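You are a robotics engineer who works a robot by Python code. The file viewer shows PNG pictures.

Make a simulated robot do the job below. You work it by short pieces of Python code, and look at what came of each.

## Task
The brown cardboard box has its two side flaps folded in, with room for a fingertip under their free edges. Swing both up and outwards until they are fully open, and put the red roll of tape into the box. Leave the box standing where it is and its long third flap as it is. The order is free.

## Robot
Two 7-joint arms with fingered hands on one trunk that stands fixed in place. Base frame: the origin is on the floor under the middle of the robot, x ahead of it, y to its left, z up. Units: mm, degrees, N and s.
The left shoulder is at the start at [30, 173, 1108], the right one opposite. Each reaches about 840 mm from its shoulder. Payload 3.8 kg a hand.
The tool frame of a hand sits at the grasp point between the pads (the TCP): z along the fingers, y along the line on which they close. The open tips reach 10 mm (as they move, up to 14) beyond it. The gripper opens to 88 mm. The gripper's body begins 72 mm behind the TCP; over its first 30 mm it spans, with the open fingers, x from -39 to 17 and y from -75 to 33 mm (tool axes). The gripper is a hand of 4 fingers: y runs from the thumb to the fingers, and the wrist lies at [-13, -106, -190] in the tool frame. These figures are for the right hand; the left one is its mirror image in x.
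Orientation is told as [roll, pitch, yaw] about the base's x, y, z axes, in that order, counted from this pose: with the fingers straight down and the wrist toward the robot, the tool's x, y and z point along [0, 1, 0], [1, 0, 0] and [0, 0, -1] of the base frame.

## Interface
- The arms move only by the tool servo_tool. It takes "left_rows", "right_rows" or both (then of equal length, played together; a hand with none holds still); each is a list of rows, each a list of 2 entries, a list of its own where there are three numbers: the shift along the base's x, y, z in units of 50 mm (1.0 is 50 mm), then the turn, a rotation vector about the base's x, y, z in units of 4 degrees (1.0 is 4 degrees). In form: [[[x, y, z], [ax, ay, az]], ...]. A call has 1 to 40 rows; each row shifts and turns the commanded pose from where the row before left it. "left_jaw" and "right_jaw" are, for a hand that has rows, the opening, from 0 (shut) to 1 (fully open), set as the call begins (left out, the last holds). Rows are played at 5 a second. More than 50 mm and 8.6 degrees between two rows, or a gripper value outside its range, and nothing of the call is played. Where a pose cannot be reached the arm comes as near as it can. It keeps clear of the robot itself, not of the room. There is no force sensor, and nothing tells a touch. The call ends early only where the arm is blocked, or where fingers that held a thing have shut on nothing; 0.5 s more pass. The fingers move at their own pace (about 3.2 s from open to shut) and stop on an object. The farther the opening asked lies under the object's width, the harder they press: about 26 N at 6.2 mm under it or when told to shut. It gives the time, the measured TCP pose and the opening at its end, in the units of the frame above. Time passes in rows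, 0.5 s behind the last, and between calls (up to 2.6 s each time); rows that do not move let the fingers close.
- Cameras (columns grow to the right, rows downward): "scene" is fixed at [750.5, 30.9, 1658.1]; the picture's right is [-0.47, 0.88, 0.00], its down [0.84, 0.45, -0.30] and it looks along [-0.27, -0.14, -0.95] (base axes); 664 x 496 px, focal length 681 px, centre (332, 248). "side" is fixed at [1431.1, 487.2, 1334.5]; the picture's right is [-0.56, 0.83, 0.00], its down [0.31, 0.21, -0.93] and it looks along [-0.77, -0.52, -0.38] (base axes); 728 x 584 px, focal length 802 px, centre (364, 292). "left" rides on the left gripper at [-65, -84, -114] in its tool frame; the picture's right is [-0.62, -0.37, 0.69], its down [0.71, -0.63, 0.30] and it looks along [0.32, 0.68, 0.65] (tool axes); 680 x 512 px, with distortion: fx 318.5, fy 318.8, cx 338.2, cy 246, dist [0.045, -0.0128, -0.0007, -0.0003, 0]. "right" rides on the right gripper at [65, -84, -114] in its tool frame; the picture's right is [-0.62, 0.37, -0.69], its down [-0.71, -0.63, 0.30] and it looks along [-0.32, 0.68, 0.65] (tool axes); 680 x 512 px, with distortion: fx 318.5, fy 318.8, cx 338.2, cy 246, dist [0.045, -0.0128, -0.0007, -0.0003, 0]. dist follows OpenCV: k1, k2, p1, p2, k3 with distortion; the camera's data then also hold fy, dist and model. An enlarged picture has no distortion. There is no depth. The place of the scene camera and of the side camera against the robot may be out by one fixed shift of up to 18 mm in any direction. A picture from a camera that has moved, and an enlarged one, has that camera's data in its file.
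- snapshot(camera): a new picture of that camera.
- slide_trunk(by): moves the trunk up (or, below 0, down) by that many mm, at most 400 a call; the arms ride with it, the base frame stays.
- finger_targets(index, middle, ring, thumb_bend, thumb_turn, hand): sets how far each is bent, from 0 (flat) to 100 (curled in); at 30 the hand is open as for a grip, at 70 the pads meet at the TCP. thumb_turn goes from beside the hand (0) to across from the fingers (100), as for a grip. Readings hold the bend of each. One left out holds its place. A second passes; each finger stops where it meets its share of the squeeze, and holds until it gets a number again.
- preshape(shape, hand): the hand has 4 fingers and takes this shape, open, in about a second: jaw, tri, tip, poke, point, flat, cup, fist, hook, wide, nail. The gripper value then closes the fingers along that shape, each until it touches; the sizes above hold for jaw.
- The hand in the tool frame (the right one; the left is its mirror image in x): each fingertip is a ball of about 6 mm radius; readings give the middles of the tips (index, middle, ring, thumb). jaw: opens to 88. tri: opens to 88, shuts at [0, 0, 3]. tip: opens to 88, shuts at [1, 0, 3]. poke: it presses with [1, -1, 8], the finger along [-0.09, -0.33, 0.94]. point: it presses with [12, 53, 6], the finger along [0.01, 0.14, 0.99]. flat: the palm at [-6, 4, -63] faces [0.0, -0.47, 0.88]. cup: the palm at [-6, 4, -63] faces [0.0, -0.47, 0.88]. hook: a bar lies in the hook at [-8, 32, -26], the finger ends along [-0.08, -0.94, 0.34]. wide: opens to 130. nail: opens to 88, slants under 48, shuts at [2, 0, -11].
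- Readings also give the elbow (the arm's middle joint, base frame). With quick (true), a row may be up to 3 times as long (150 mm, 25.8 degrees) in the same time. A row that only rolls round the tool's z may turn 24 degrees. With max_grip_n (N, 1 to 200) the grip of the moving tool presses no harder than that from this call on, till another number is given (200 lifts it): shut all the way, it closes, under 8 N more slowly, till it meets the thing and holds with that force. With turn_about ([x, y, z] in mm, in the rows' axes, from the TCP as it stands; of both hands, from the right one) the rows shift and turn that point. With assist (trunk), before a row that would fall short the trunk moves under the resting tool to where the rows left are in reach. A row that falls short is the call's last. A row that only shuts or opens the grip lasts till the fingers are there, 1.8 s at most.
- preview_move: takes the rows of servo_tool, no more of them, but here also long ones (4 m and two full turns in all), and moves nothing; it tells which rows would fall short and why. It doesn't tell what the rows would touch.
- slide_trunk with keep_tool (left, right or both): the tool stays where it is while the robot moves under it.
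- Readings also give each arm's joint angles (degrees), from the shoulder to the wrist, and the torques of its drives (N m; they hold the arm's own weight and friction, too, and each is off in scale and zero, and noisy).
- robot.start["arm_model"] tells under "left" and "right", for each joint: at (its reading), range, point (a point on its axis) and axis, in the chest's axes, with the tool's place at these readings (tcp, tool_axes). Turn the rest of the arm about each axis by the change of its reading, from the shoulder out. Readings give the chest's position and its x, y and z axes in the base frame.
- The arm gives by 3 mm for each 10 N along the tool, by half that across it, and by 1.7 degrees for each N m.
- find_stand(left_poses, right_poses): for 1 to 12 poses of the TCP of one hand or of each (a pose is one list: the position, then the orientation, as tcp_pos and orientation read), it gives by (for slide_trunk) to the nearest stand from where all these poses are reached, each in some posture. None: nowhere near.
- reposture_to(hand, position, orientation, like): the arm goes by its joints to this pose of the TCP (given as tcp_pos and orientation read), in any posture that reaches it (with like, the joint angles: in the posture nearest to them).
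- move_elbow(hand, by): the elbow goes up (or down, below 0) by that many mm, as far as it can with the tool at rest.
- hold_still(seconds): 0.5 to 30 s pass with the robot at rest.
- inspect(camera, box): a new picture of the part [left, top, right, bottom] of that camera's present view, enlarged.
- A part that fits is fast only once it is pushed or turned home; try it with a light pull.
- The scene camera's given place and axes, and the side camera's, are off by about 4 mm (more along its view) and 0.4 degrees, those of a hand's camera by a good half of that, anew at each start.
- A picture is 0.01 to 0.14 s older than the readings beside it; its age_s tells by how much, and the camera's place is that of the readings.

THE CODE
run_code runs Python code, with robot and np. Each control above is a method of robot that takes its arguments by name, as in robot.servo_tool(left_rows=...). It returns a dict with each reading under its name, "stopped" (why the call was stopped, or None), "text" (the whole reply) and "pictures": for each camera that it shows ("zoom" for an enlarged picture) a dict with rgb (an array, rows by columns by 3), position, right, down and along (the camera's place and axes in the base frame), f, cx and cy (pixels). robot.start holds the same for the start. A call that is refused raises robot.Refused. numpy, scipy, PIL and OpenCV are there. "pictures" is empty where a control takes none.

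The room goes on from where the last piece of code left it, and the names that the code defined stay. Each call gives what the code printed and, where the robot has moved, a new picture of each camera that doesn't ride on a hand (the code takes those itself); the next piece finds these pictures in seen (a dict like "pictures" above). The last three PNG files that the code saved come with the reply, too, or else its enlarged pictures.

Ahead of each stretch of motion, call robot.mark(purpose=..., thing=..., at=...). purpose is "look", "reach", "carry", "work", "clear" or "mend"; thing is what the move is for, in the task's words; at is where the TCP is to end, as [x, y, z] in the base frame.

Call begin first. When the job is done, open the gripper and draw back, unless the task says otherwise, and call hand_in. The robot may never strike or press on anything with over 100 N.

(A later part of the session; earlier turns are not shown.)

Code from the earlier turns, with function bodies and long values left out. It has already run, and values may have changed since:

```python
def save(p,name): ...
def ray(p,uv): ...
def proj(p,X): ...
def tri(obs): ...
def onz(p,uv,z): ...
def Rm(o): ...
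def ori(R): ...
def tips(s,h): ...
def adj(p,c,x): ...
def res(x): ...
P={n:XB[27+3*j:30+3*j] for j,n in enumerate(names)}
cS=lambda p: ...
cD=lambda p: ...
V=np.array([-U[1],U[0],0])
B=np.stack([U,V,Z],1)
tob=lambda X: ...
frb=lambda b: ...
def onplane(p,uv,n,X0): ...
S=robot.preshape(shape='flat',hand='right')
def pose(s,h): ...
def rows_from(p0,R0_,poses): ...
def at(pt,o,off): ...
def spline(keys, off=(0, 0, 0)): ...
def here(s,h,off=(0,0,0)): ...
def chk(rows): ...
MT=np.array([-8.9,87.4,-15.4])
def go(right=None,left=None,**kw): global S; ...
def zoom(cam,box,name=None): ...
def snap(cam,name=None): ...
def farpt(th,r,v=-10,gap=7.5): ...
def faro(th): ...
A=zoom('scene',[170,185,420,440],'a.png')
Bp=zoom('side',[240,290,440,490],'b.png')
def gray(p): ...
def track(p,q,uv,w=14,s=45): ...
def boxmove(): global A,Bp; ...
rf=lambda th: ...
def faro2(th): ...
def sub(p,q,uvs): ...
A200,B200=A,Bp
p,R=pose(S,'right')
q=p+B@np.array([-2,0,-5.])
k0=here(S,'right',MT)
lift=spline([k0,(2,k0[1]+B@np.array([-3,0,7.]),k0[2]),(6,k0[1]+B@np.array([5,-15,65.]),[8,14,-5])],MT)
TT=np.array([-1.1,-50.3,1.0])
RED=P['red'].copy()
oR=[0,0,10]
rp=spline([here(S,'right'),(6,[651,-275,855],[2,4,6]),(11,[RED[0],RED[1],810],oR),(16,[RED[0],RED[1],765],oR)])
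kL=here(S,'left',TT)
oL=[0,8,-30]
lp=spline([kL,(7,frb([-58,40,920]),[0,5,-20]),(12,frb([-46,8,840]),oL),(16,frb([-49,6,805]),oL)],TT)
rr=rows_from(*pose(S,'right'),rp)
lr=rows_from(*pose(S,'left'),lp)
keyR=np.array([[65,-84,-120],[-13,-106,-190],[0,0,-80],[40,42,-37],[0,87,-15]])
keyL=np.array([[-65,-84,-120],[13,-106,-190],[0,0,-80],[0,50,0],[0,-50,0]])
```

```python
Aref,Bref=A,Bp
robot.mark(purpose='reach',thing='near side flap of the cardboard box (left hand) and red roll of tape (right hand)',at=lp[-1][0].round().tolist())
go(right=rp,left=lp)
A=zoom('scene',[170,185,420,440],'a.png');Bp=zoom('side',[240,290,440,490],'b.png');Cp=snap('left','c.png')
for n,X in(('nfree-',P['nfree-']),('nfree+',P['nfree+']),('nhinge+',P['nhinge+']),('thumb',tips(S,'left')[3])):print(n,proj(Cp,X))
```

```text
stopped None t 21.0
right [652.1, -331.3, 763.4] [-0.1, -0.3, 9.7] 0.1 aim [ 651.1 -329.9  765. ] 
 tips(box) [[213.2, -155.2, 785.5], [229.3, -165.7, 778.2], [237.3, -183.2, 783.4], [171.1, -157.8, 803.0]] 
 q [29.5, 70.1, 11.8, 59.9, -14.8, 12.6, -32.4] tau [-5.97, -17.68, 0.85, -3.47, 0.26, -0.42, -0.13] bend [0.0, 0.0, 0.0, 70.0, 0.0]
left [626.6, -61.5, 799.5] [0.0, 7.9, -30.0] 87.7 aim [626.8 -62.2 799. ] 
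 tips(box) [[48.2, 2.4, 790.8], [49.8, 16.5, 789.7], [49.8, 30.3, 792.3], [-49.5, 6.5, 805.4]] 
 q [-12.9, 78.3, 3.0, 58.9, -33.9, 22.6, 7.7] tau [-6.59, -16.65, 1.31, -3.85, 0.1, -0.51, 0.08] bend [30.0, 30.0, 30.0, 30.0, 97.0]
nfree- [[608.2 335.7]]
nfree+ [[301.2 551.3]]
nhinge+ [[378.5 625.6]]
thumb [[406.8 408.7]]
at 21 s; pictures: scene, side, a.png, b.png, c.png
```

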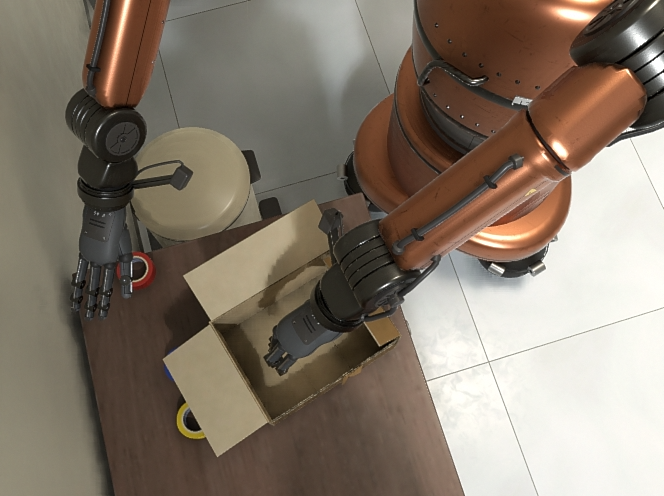

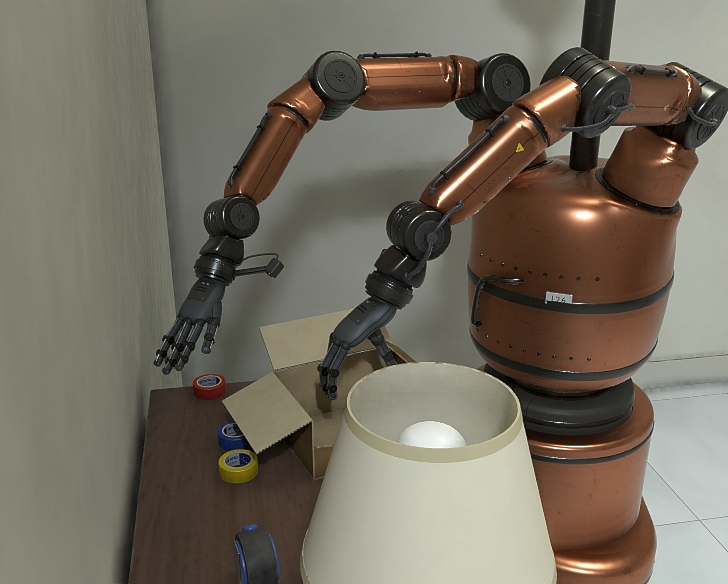

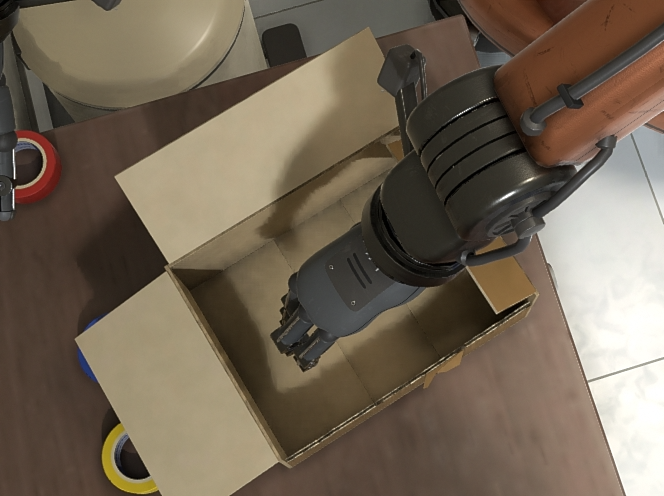

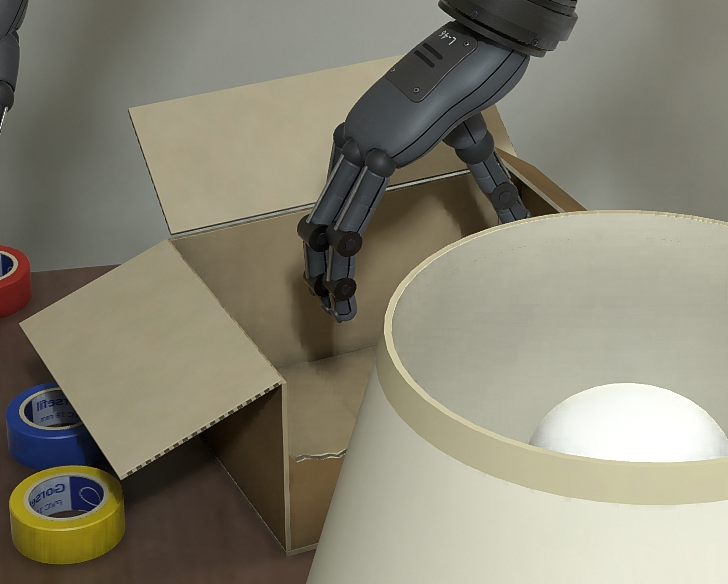

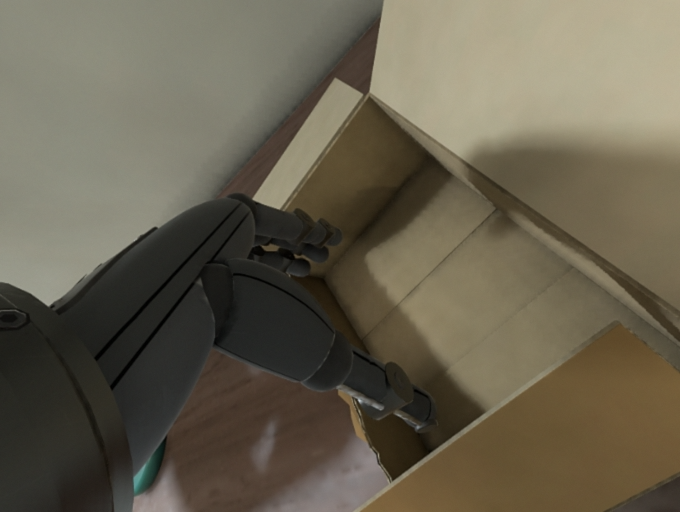

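```python
NU=-95.7
def nearpt(th,r,v=6,gap=7.8):
    t=np.radians(th);return frb([NU+r*np.cos(t)+gap*np.sin(t),v,791.5+r*np.sin(t)-gap*np.cos(t)])
n1=[at(frb([u,6,z]),oL,TT) for u,z in[(-54,802),(-61,801.5)]]+[at(nearpt(th,r),oL,TT) for th,r in((38,32.5),(48,31),(60,30),(73,29),(86,27.5),(98,26.5),(106,26))]
print([tob(p+R@TT).round().tolist() for p,R in n1])
robot.mark(purpose='work',thing='near side flap of the cardboard box',at=n1[-1][0].round().tolist())
go(left=n1)
def boxmove2():
    global A,Bp,Cp
    A=zoom('scene',[170,185,420,440],'a.png');Bp=zoom('side',[240,290,440,490],'b.png');Cp=snap('left','c.png')
    r=sub(Aref,A,[(117,176),(283,460),(430,378)])+sub(Bref,Bp,[(294,458),(288,550),(130,108),(20,323),(124,476)])
    print('box shift px',r);return np.median(np.linalg.norm(r,axis=1))
boxmove2()
```

```text
[[-54.0, 6.0, 802.0], [-61.0, 6.0, 802.0], [-65.0, 6.0, 805.0], [-69.0, 6.0, 809.0], [-74.0, 6.0, 814.0], [-80.0, 6.0, 817.0], [-86.0, 6.0, 818.0], [-92.0, 6.0, 819.0], [-95.0, 6.0, 819.0]]
stopped None t 23.0
left [587.7, -40.3, 811.8] [0.0, 7.9, -30.0] 87.7 aim [586.5 -39.1 812.6] 
 tips(box) [[3.9, 1.4, 803.1], [5.5, 15.6, 802.0], [5.5, 29.4, 804.6], [-93.8, 5.6, 817.7]] 
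 q [-15.7, 69.0, -3.1, 76.9, -34.5, 13.1, 13.0] tau [-6.61, -15.63, 1.38, -3.78, 0.06, -0.44, 0.08] bend [30.0, 30.0, 30.0, 30.0, 97.0]
box shift px [[156.74, -132.2], [2.89, -1.35], [-23.87, 11.33], [4.38, -0.57], [4.17, -11.04], [-83.68, 104.43], [3.67, -0.54], [4.65, -0.6]]
at 23 s; pictures: scene, side, a.png, b.png, c.png
```

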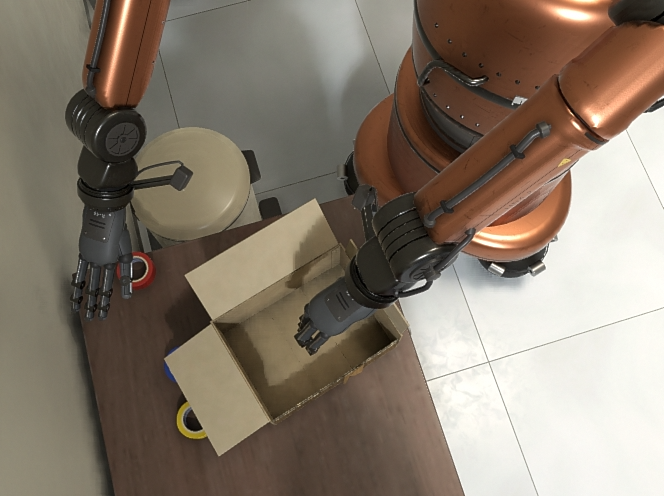

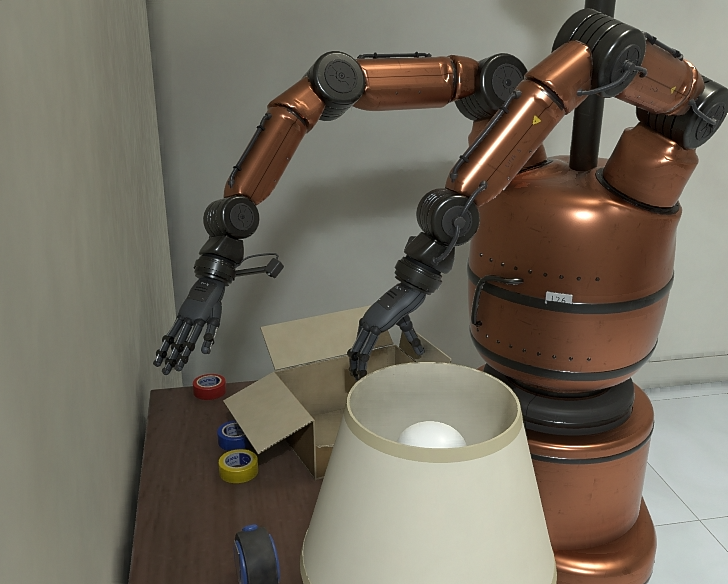

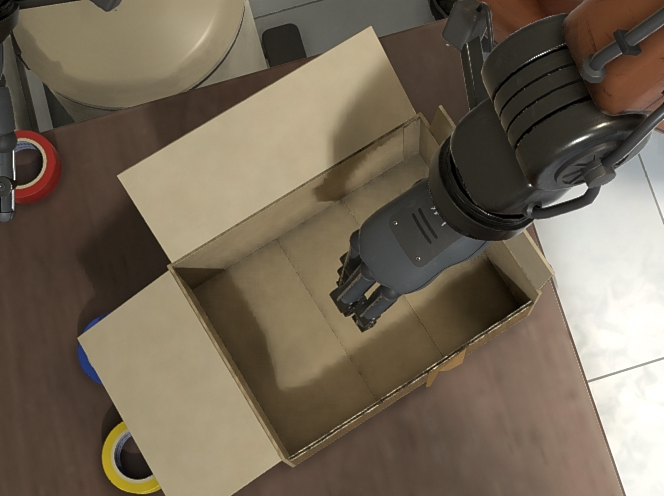

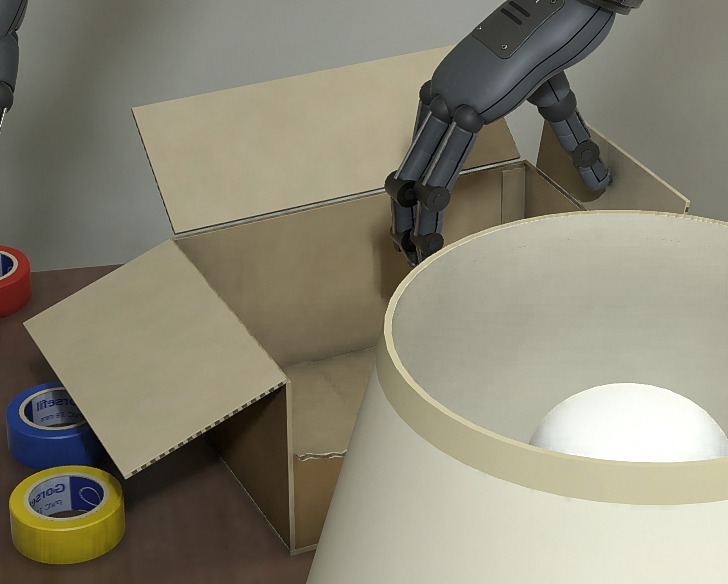

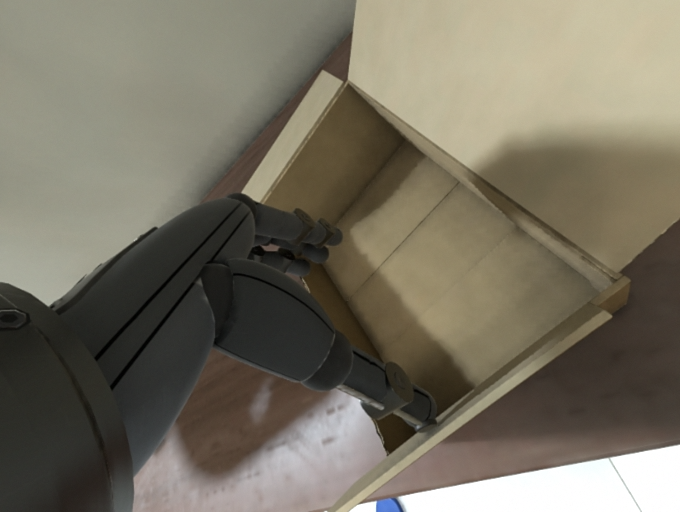

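```python
X,e=tri([(cS(A),(553,273)),(cD(Bp),(688,202))]);print(tob(X),e)
NU=-97.7
Aref,Bref=A,Bp
def boxmove2():
    global A,Bp,Cp
    A=zoom('scene',[170,185,420,440],'a.png');Bp=zoom('side',[240,290,440,490],'b.png');Cp=snap('left','c.png')
    r=[track(Aref,A,x) for x in[(118,176),(291,463)]]+[track(Bref,Bp,x) for x in[(297,456),(292,550),(133,108),(24,323),(128,476)]]
    print('box shift px',r);return np.median([np.hypot(x[0],x[1]) for x in r])
nearo=lambda th:[0,8-7*min(1,(th-100)/100),-30]
n2=[at(nearpt(th,r),nearo(th),TT) for th,r in((108,26),(120,25.5),(133,25),(146,25),(159,25),(170,25),(176,25))]
robot.mark(purpose='work',thing='near side flap of the cardboard box',at=n2[-1][0].round().tolist())
go(left=n2);boxmove2()
```

```text
[-106.1   69.8  829.5] [0.4, 0.4]
stopped None t 24.7
left [563.1, -26.3, 800.4] [-0.1, 3.1, -30.0] 87.7 aim [563.6 -26.  799.7] 
 tips(box) [[-23.8, 1.3, 795.7], [-22.1, 15.5, 794.8], [-22.3, 29.3, 797.3], [-122.4, 5.5, 802.1]] 
 q [-20.6, 66.5, -12.8, 89.5, -33.5, -3.4, 16.9] tau [-5.66, -14.53, 0.14, -3.15, 0.13, -0.5, 0.01] bend [30.0, 30.0, 30.0, 30.0, 97.0]
box shift px [(2, -1, 0.99), (2, -1, 0.96), (3, 0, 0.89), (3, -1, 0.88), (2, -1, 0.95), (3, 0, 0.99), (3, 0, 0.97)]
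at 25 s; pictures: scene, side, a.png, b.png, c.png
```

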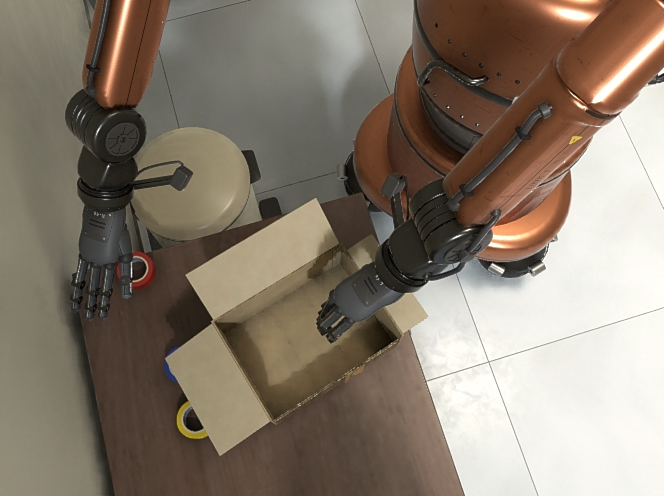

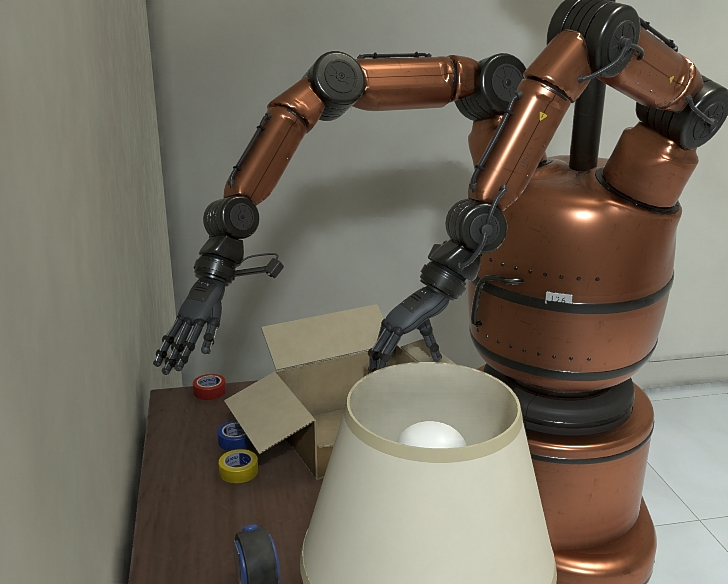

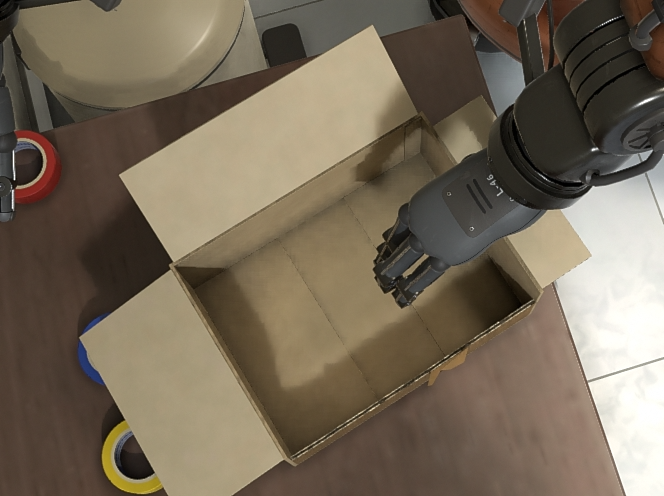

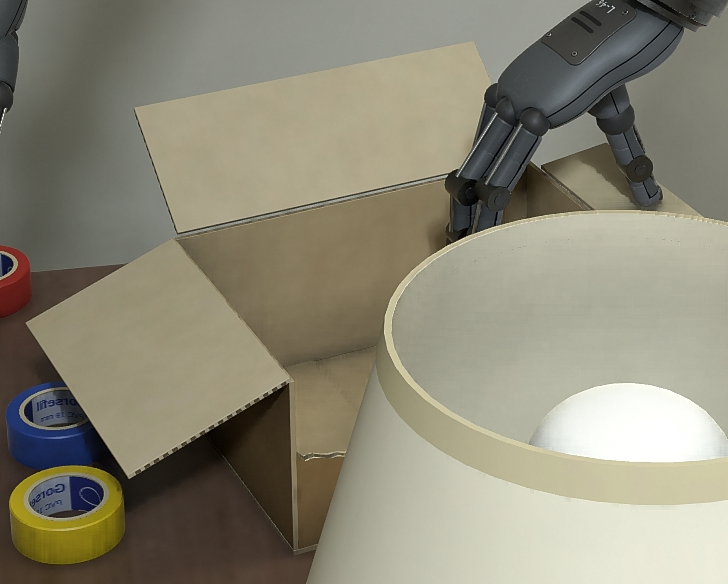

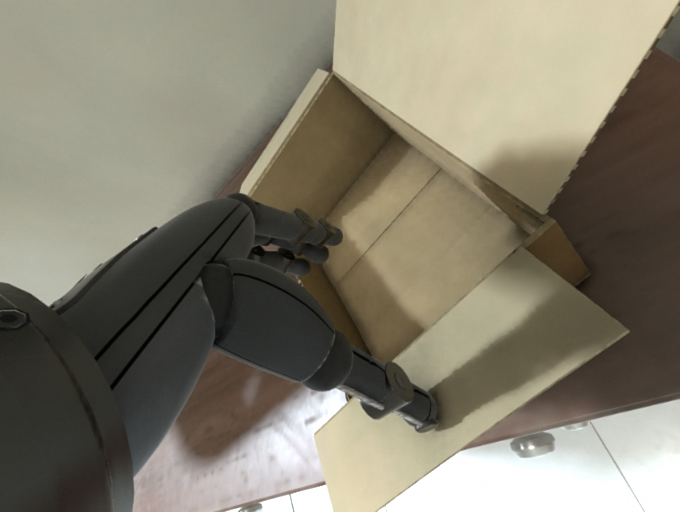

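```python
X,e=tri([(cS(A),(484,95)),(Cp,(628,331))]);print(tob(X),e)
X,e=tri([(cS(A),(591,256)),(Cp,(341,538))]);print(tob(X),e)
NU=-99.2;Aref,Bref=A,Bp
n3=[at(nearpt(th,r),nearo(th),TT) for th,r in((182,24.5),(192,25),(201,25.5))]
robot.mark(purpose='work',thing='near side flap of the cardboard box',at=n3[-1][0].round().tolist())
go(left=n3);boxmove2()
```

```text
[-139.2  -60.1  799.5] [1.4, 1.4]
[-139.8   69.6  793.2] [0.6, 0.6]
stopped None t 25.6
left [560.2, -23.9, 789.4] [0.1, 0.9, -30.2] 87.7 aim [560.4 -24.2 789.8] 
 tips(box) [[-27.4, 1.8, 786.5], [-25.6, 16.0, 785.7], [-25.9, 29.8, 788.3], [-126.1, 6.3, 789.2]] 
 q [-22.5, 67.9, -16.3, 91.5, -31.7, -9.4, 17.2] tau [-6.27, -14.55, -0.36, -3.45, 0.22, -0.63, 0.03] bend [30.0, 30.0, 30.0, 30.0, 97.0]
box shift px [(0, 0, 1.0), (0, 0, 1.0), (0, 0, 1.0), (0, 0, 0.99), (0, 0, 1.0), (0, 0, 1.0), (0, 0, 1.0)]
at 26 s; pictures: scene, side, a.png, b.png, c.png
```

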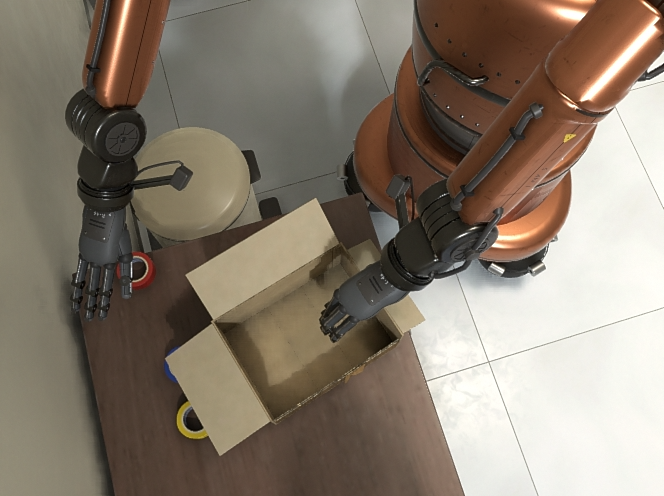

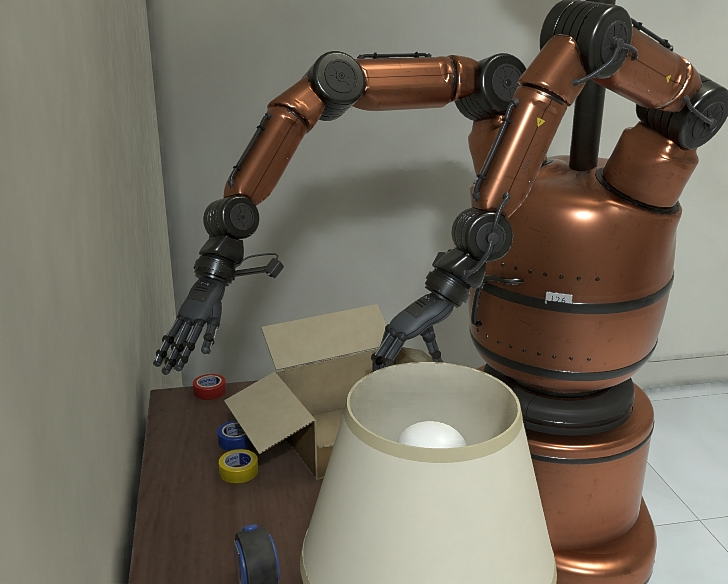

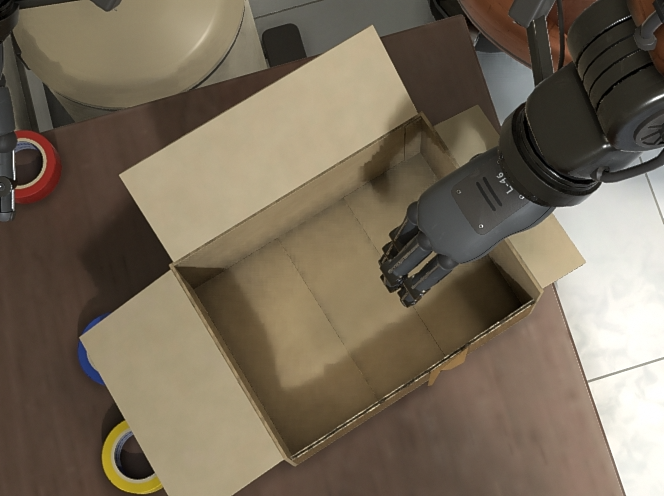

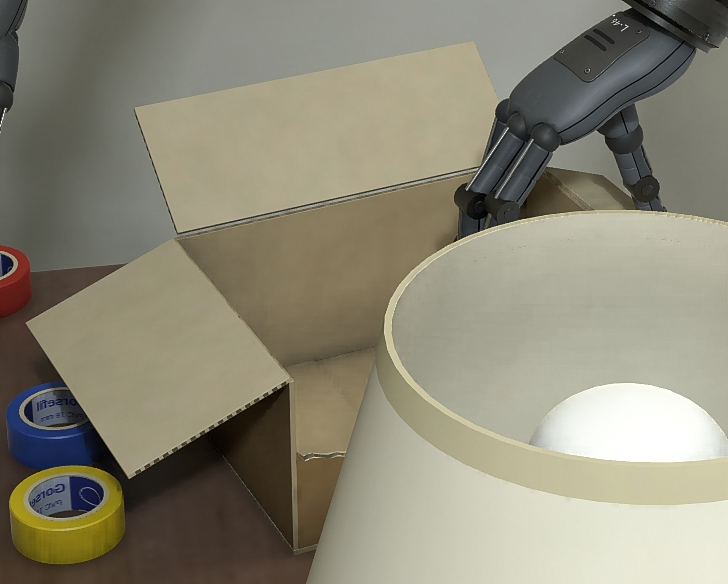

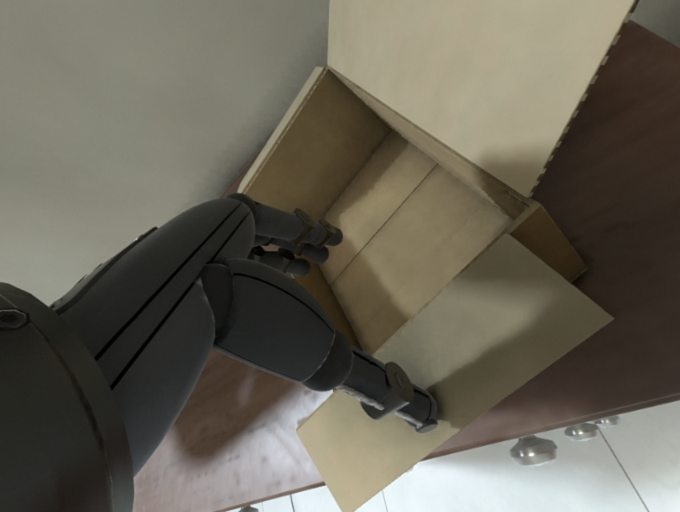

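```python
X,e=tri([(cS(A),(478,105)),(cD(Bp),(604,177))]);b=tob(X);print(b,e,np.degrees(np.arctan2(b[2]-793,b[0]-NU))%360)
robot.mark(purpose='work',thing='near side flap of the cardboard box',at=at(nearpt(218,26),nearo(218),TT)[0].round().tolist())
for th in(210,219):
    go(left=[at(nearpt(th,26),nearo(th),TT)])
    if boxmove2()>=1.5:break
print('reached',th)
```

```text
[-138.1  -60.5  776.9] [0.3, 0.3] 202.47821980652822
stopped None t 26.2
left [562.1, -24.0, 785.3] [0.1, 0.9, -30.2] 87.7 aim [560.6 -24.3 785.4] 
 tips(box) [[-25.7, 2.7, 782.4], [-23.9, 16.9, 781.6], [-24.2, 30.7, 784.2], [-124.4, 7.2, 785.1]] 
 q [-22.4, 68.7, -16.4, 91.0, -31.6, -9.6, 17.1] tau [-6.0, -14.66, -0.39, -3.28, 0.16, -0.6, 0.08] bend [30.0, 30.0, 30.0, 30.0, 97.0]
box shift px [(0, 0, 1.0), (0, 0, 1.0), (0, 0, 1.0), (0, 0, 0.99), (0, 0, 1.0), (0, 0, 1.0), (0, 0, 1.0)]
stopped None t 27.0
left [558.7, -26.2, 781.9] [0.1, 0.9, -29.6] 87.8 aim [561.7 -24.9 781.3] 
 tips(box) [[-27.5, -0.4, 779.0], [-25.9, 13.8, 778.2], [-26.3, 27.6, 780.8], [-126.3, 3.0, 781.7]] 
 q [-23.1, 69.3, -17.2, 90.9, -30.6, -10.1, 17.4] tau [-6.63, -14.93, -0.9, -2.97, 0.18, -0.6, 0.07] bend [30.0, 30.0, 30.0, 30.0, 97.0]
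box shift px [(0, 0, 1.0), (0, 0, 1.0), (0, 0, 1.0), (0, 0, 0.99), (0, 0, 1.0), (0, 0, 1.0), (0, 0, 1.0)]
reached 219
at 27 s; pictures: scene, side, a.png, b.png, c.png
```

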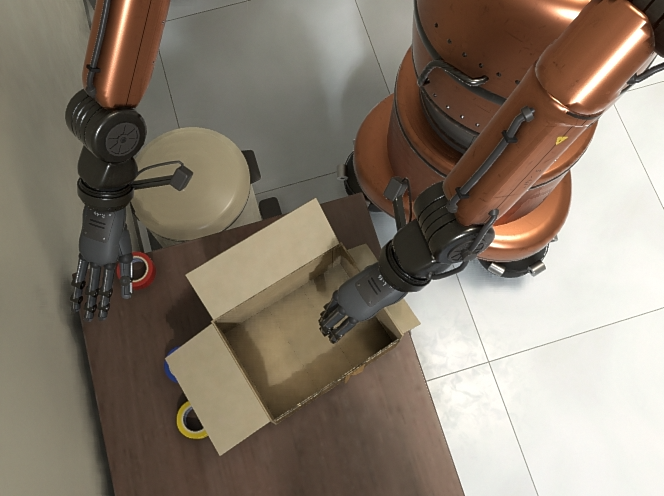

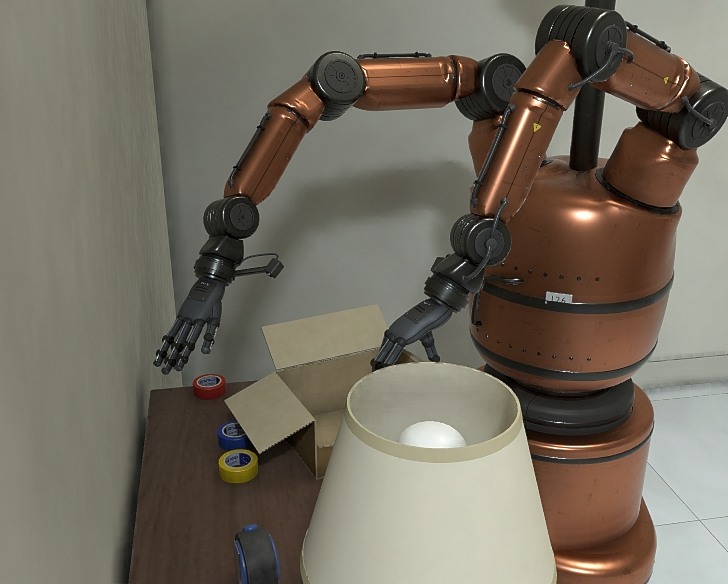

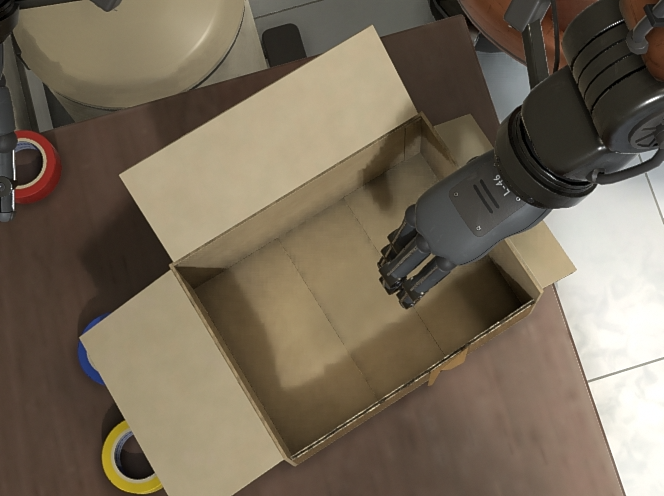

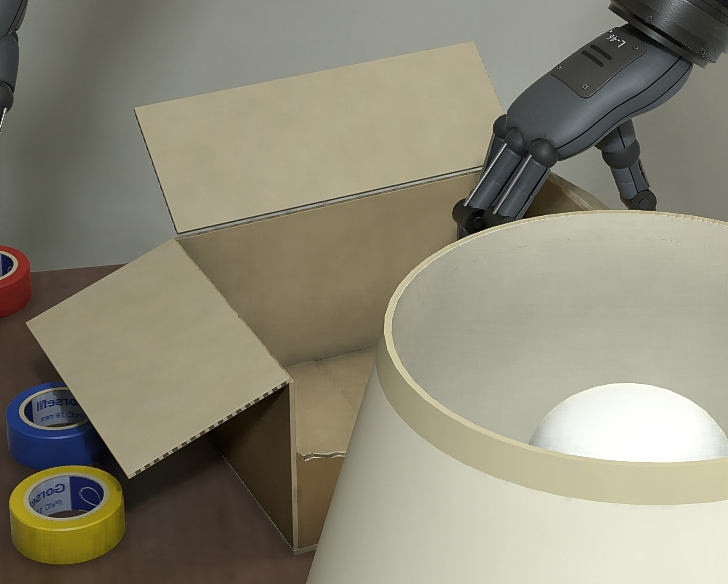

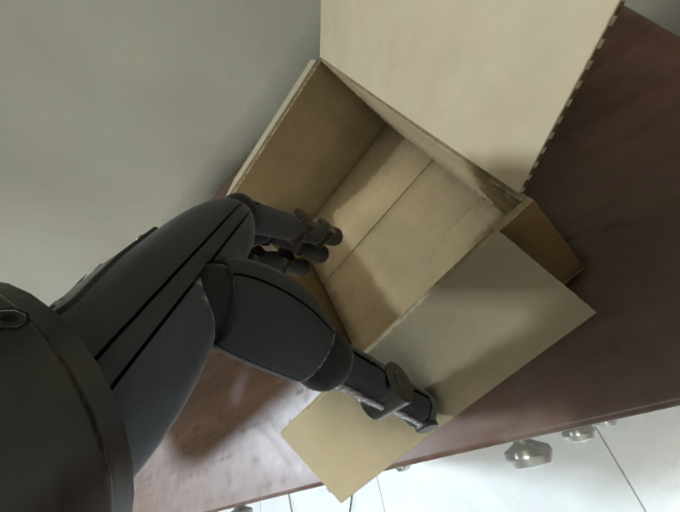

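```python
for uv,v in(((470,114),-60.5),((576,270),69.8)):
    b=tob(onplane(cS(A),uv,V,frb([0,v,0])));print(b)
b=tob(tri([(cS(A),(470,114)),(Cp,(596,313))])[0]);print(b,np.degrees(np.arctan2(b[2]-793,b[0]-NU))%360)
print(sub(Aref,A,[(293,462)]),sub(Bref,Bp,[(300,456),(27,323),(131,476)]))
A219=A
p,R=pose(S,'left')
q=at(p+R@TT+B@np.array([3,0,-4.]),np.array(S['left_orientation'])+[0,-2,0],TT)
robot.mark(purpose='work',thing='near side flap of the cardboard box',at=q[0].round().tolist())
go(left=[q]);boxmove2()
print(track(A219,A,(470,114),w=10),track(A219,A,(576,270),w=10))
```

```text
[-131.7  -60.5  766.9]
[-132.4   69.8  767.7]
[-132.5  -61.9  762.6] 222.45489224527728
[[0.01, -0.0]] [[-0.01, -0.01], [0.01, 0.02], [0.0, -0.0]]
stopped None t 27.6
left [561.6, -27.0, 779.0] [0.0, -1.2, -29.6] 87.8 aim [561.3 -27.7 779.7] 
 tips(box) [[-24.5, 0.3, 777.9], [-22.9, 14.5, 777.2], [-23.4, 28.3, 779.6], [-123.2, 5.4, 777.0]] 
 q [-23.9, 70.1, -18.7, 91.7, -29.3, -13.8, 17.2] tau [-5.75, -14.84, -0.56, -2.86, 0.2, -0.56, 0.05] bend [30.0, 30.0, 30.0, 29.0, 97.0]
box shift px [(0, 0, 1.0), (0, 0, 1.0), (0, 0, 1.0), (0, 0, 1.0), (0, 0, 1.0), (0, 0, 1.0), (0, 0, 1.0)]
(-4, 3, 0.97) (-4, 3, 0.97)
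at 28 s; pictures: scene, side, a.png, b.png, c.png
```

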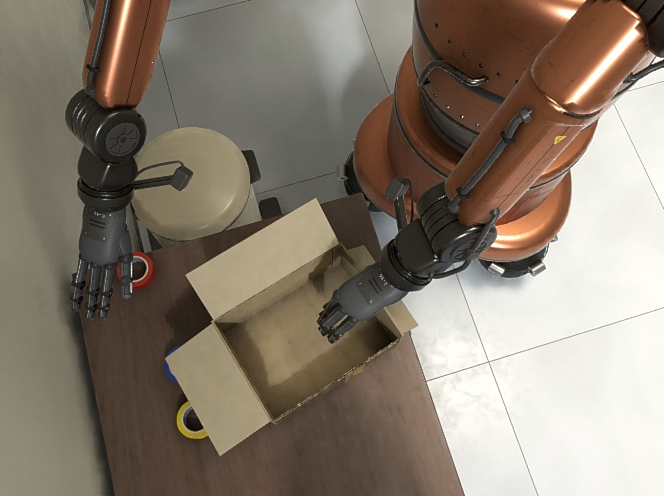

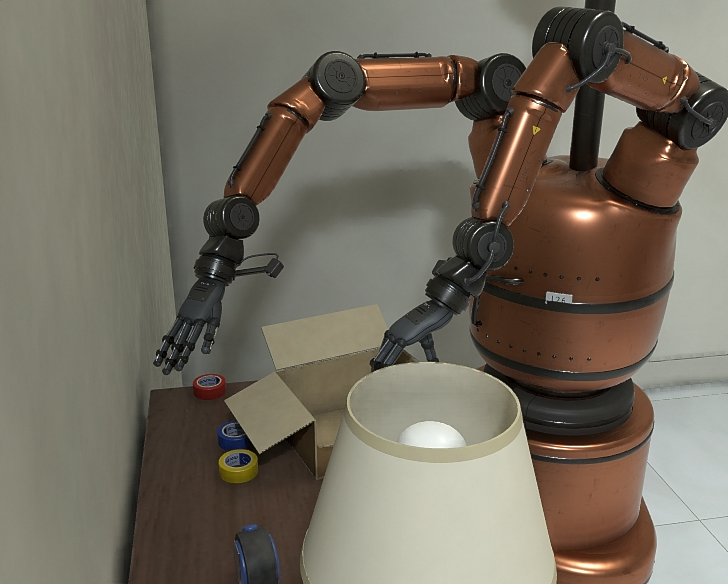

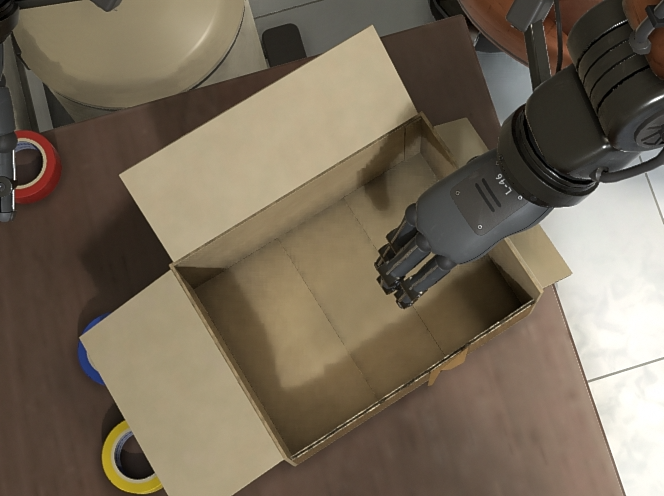

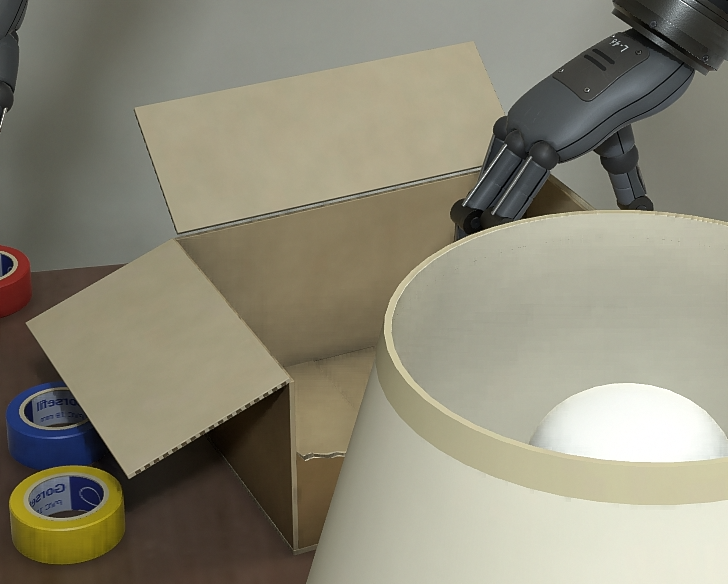

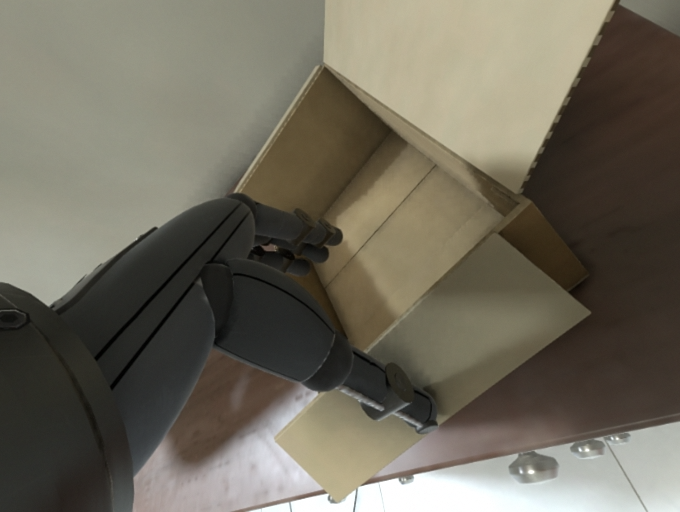

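```python
print(S['left_fingertips'])
A225=A
p,R=pose(S,'left')
q=at(p+R@TT+B@np.array([3.8,0,-3.4]),np.array(S['left_orientation'])+[0,-2,0],TT)
robot.mark(purpose='work',thing='near side flap of the cardboard box',at=q[0].round().tolist())
go(left=[q]);boxmove2()
print(S['left_fingertips'])
print(track(A225,A,(466,117),w=10),track(A225,A,(572,273),w=10))
```

```text
[[-4.9, 48.5, 2.1], [9.3, 50.2, 2.9], [23.1, 49.8, 0.4], [0.5, -50.2, 0.9]]
stopped None t 28.3
left [563.3, -28.9, 779.4] [0.0, -2.7, -29.5] 87.8 aim [564.8 -28.8 777.4] 
 tips(box) [[-22.1, -0.4, 779.6], [-20.4, 13.8, 778.9], [-21.0, 27.6, 781.3], [-123.4, 4.1, 777.3]] 
 q [-24.8, 70.8, -20.2, 91.9, -29.4, -16.5, 18.6] tau [-5.54, -13.51, -0.86, -2.93, 0.1, -0.57, 0.08] bend [30.0, 30.0, 30.0, 27.0, 97.0]
box shift px [(-1, 0, 0.98), (0, 0, 0.94), (-1, 0, 0.97), (-1, 0, 0.92), (-1, 0, 0.95), (-1, 0, 0.99), (-1, 0, 0.99)]
[[-4.9, 48.5, 2.1], [9.3, 50.2, 2.9], [23.1, 49.8, 0.4], [0.1, -52.8, -0.4]]
(-1, 0, 0.97) (0, 0, 0.97)
at 28 s; pictures: scene, side, a.png, b.png, c.png
```

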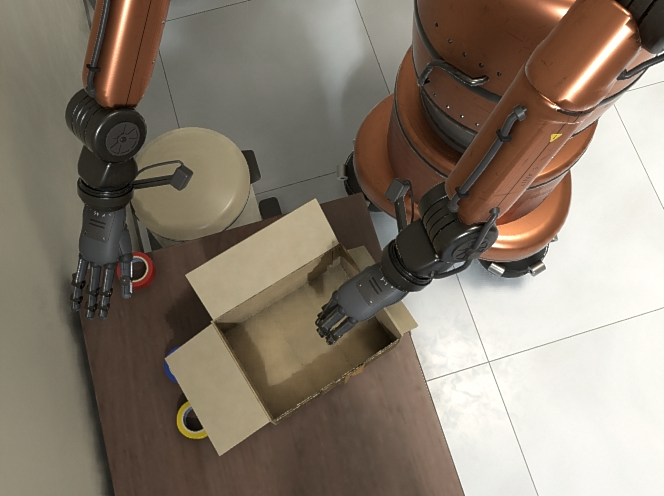

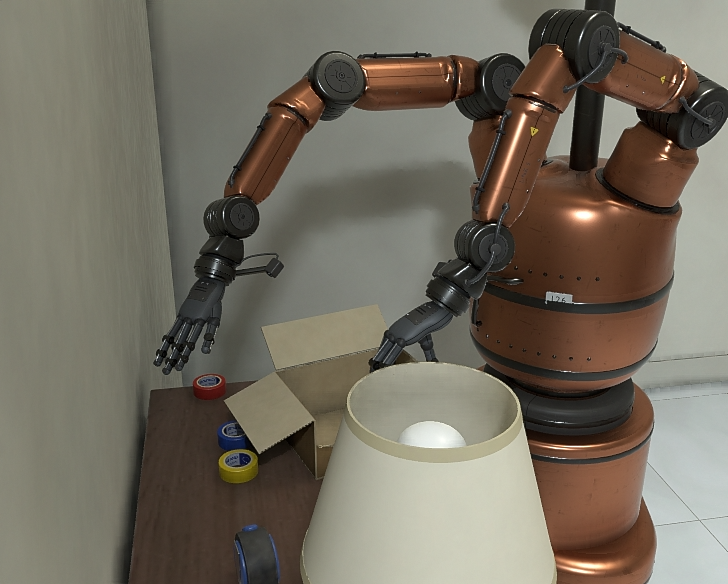

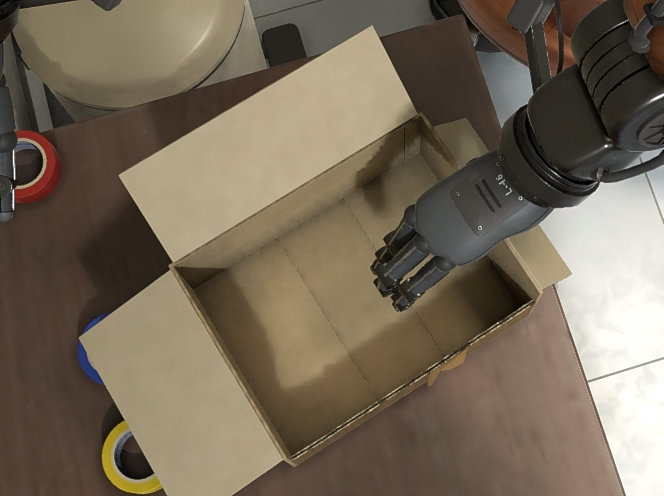

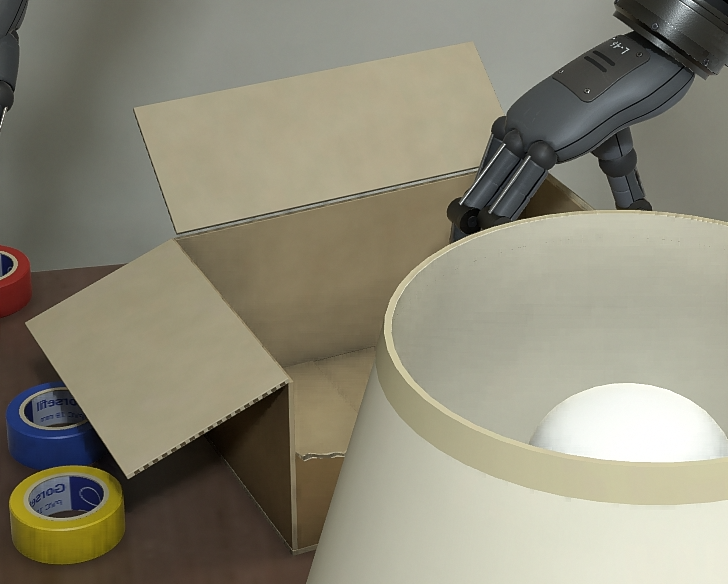

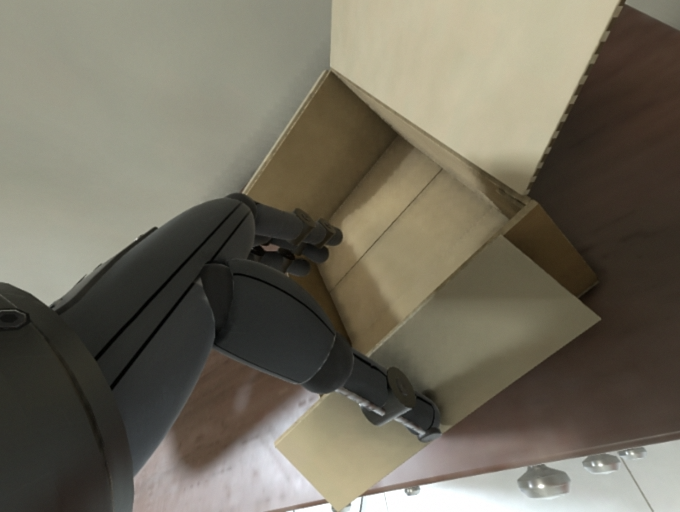

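```python
k0=here(S,'left')
lc=spline([k0,(2,k0[1]+B@np.array([-7,0,8.]),k0[2]),(6,k0[1]+B@np.array([-15,12,70.]),[0,-1,-27]),(14,[560,170,960],[0,0,-8])])
robot.mark(purpose='clear',thing='near side flap of the cardboard box',at=[560,170,960])
go(left=lc)
robot.mark(purpose='reach',thing='red roll of tape',at=[651,-330,711])
S=robot.preshape(shape='tri',hand='right')
print({k:S[k] for k in S if k.startswith('right')})
A=zoom('scene',[90,185,440,460],'a.png');Bp=zoom('side',[140,290,320,440],'b.png');Cp=snap('right','c.png')
print(proj(Cp,RED))
```

```text
stopped None t 31.6
left [560.6, 168.8, 956.8] [-0.2, -0.4, -8.1] 82.9 aim [560. 170. 960.] 
 tips(box) [[-124.4, 187.8, 955.1], [-128.0, 201.7, 954.2], [-133.5, 214.3, 956.7], [-217.3, 155.9, 955.7]] 
 q [-12.5, 34.8, -17.8, 106.4, -31.1, 3.0, 16.9] tau [-5.47, -10.81, 0.06, -3.95, 0.18, -0.62, 0.09] bend [30.0, 30.0, 30.0, 34.0, 97.0]
{'right_tcp_pos': [652.1, -331.1, 763.5], 'right_orientation': [-0.1, -0.3, 9.7], 'right_grip_width': 83.1, 'right_shape': 'tri', 'right_bend': [31.0, 30.0, 91.0, 33.0, 88.0], 'right_fingertips': [[6.8, 47.8, 2.8], [-6.7, 50.6, 3.3], [-21.3, -6.1, -40.4], [8.3, -44.8, 3.4]], 'right_joint angles': [29.5, 70.0, 11.8, 59.9, -14.8, 12.6, -32.4], 'right_joint torques': [-5.48, -18.11, 0.57, -3.35, 0.18, -0.47, -0.18], 'right_elbow': [306.2, -337.7, 1131.0]}
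[[266.3 321.7]]
at 32 s; pictures: scene, side, a.png, b.png, c.png
```

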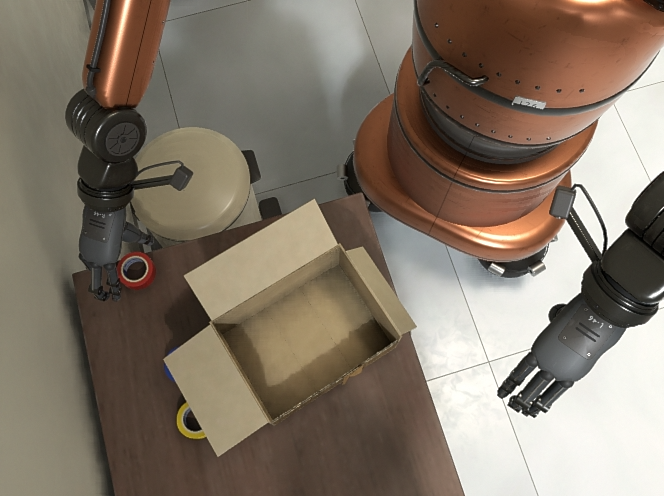

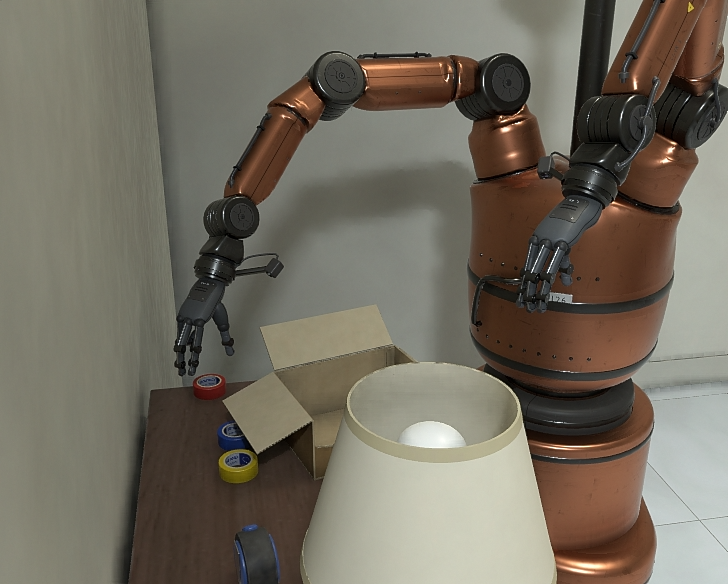

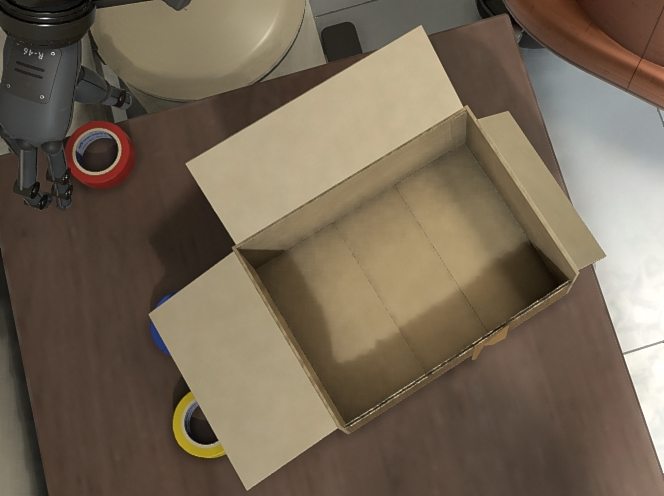

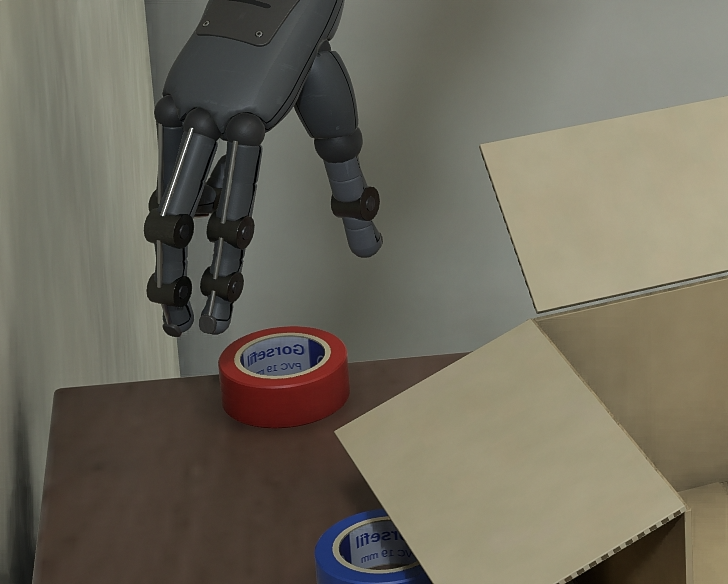

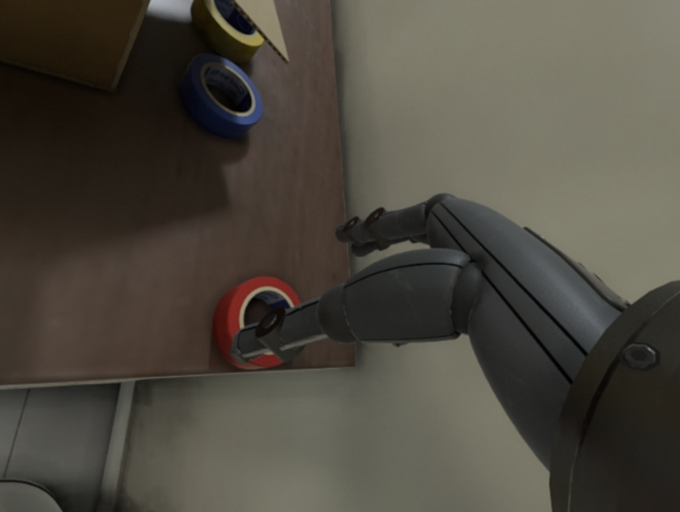

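```python
dn=spline([here(S,'right'),(6,[RED[0]+.5,RED[1],715],oR)])
robot.mark(purpose='reach',thing='red roll of tape',at=dn[-1][0].round().tolist())
go(right=dn,right_jaw=0.82)
print(S['right_fingertips'])
Bp=zoom('side',[150,320,270,420],'b.png');Cp=snap('right','c.png')
print(proj(Cp,RED))
```

```text
stopped None t 34.0
right [651.3, -328.0, 713.9] [-0.3, 0.1, 10.3] 72.1 aim [ 651.6 -329.9  715. ] 
 tips(box) [[181.6, -179.8, 709.6], [189.4, -190.5, 710.5], [163.1, -231.3, 761.4], [123.9, -237.1, 710.7]] 
 q [30.9, 78.1, 13.5, 52.1, -15.8, 13.2, -35.2] tau [-6.04, -18.5, 0.39, -2.94, 0.25, -0.56, -0.1] bend [38.0, 38.0, 95.0, 37.0, 98.0]
[[6.8, 41.3, 4.2], [-6.4, 40.4, 3.4], [-21.0, -6.1, -47.4], [0.1, -39.8, 3.3]]
[[326.4 304.3]]
at 34 s; pictures: scene, side, b.png, c.png
```

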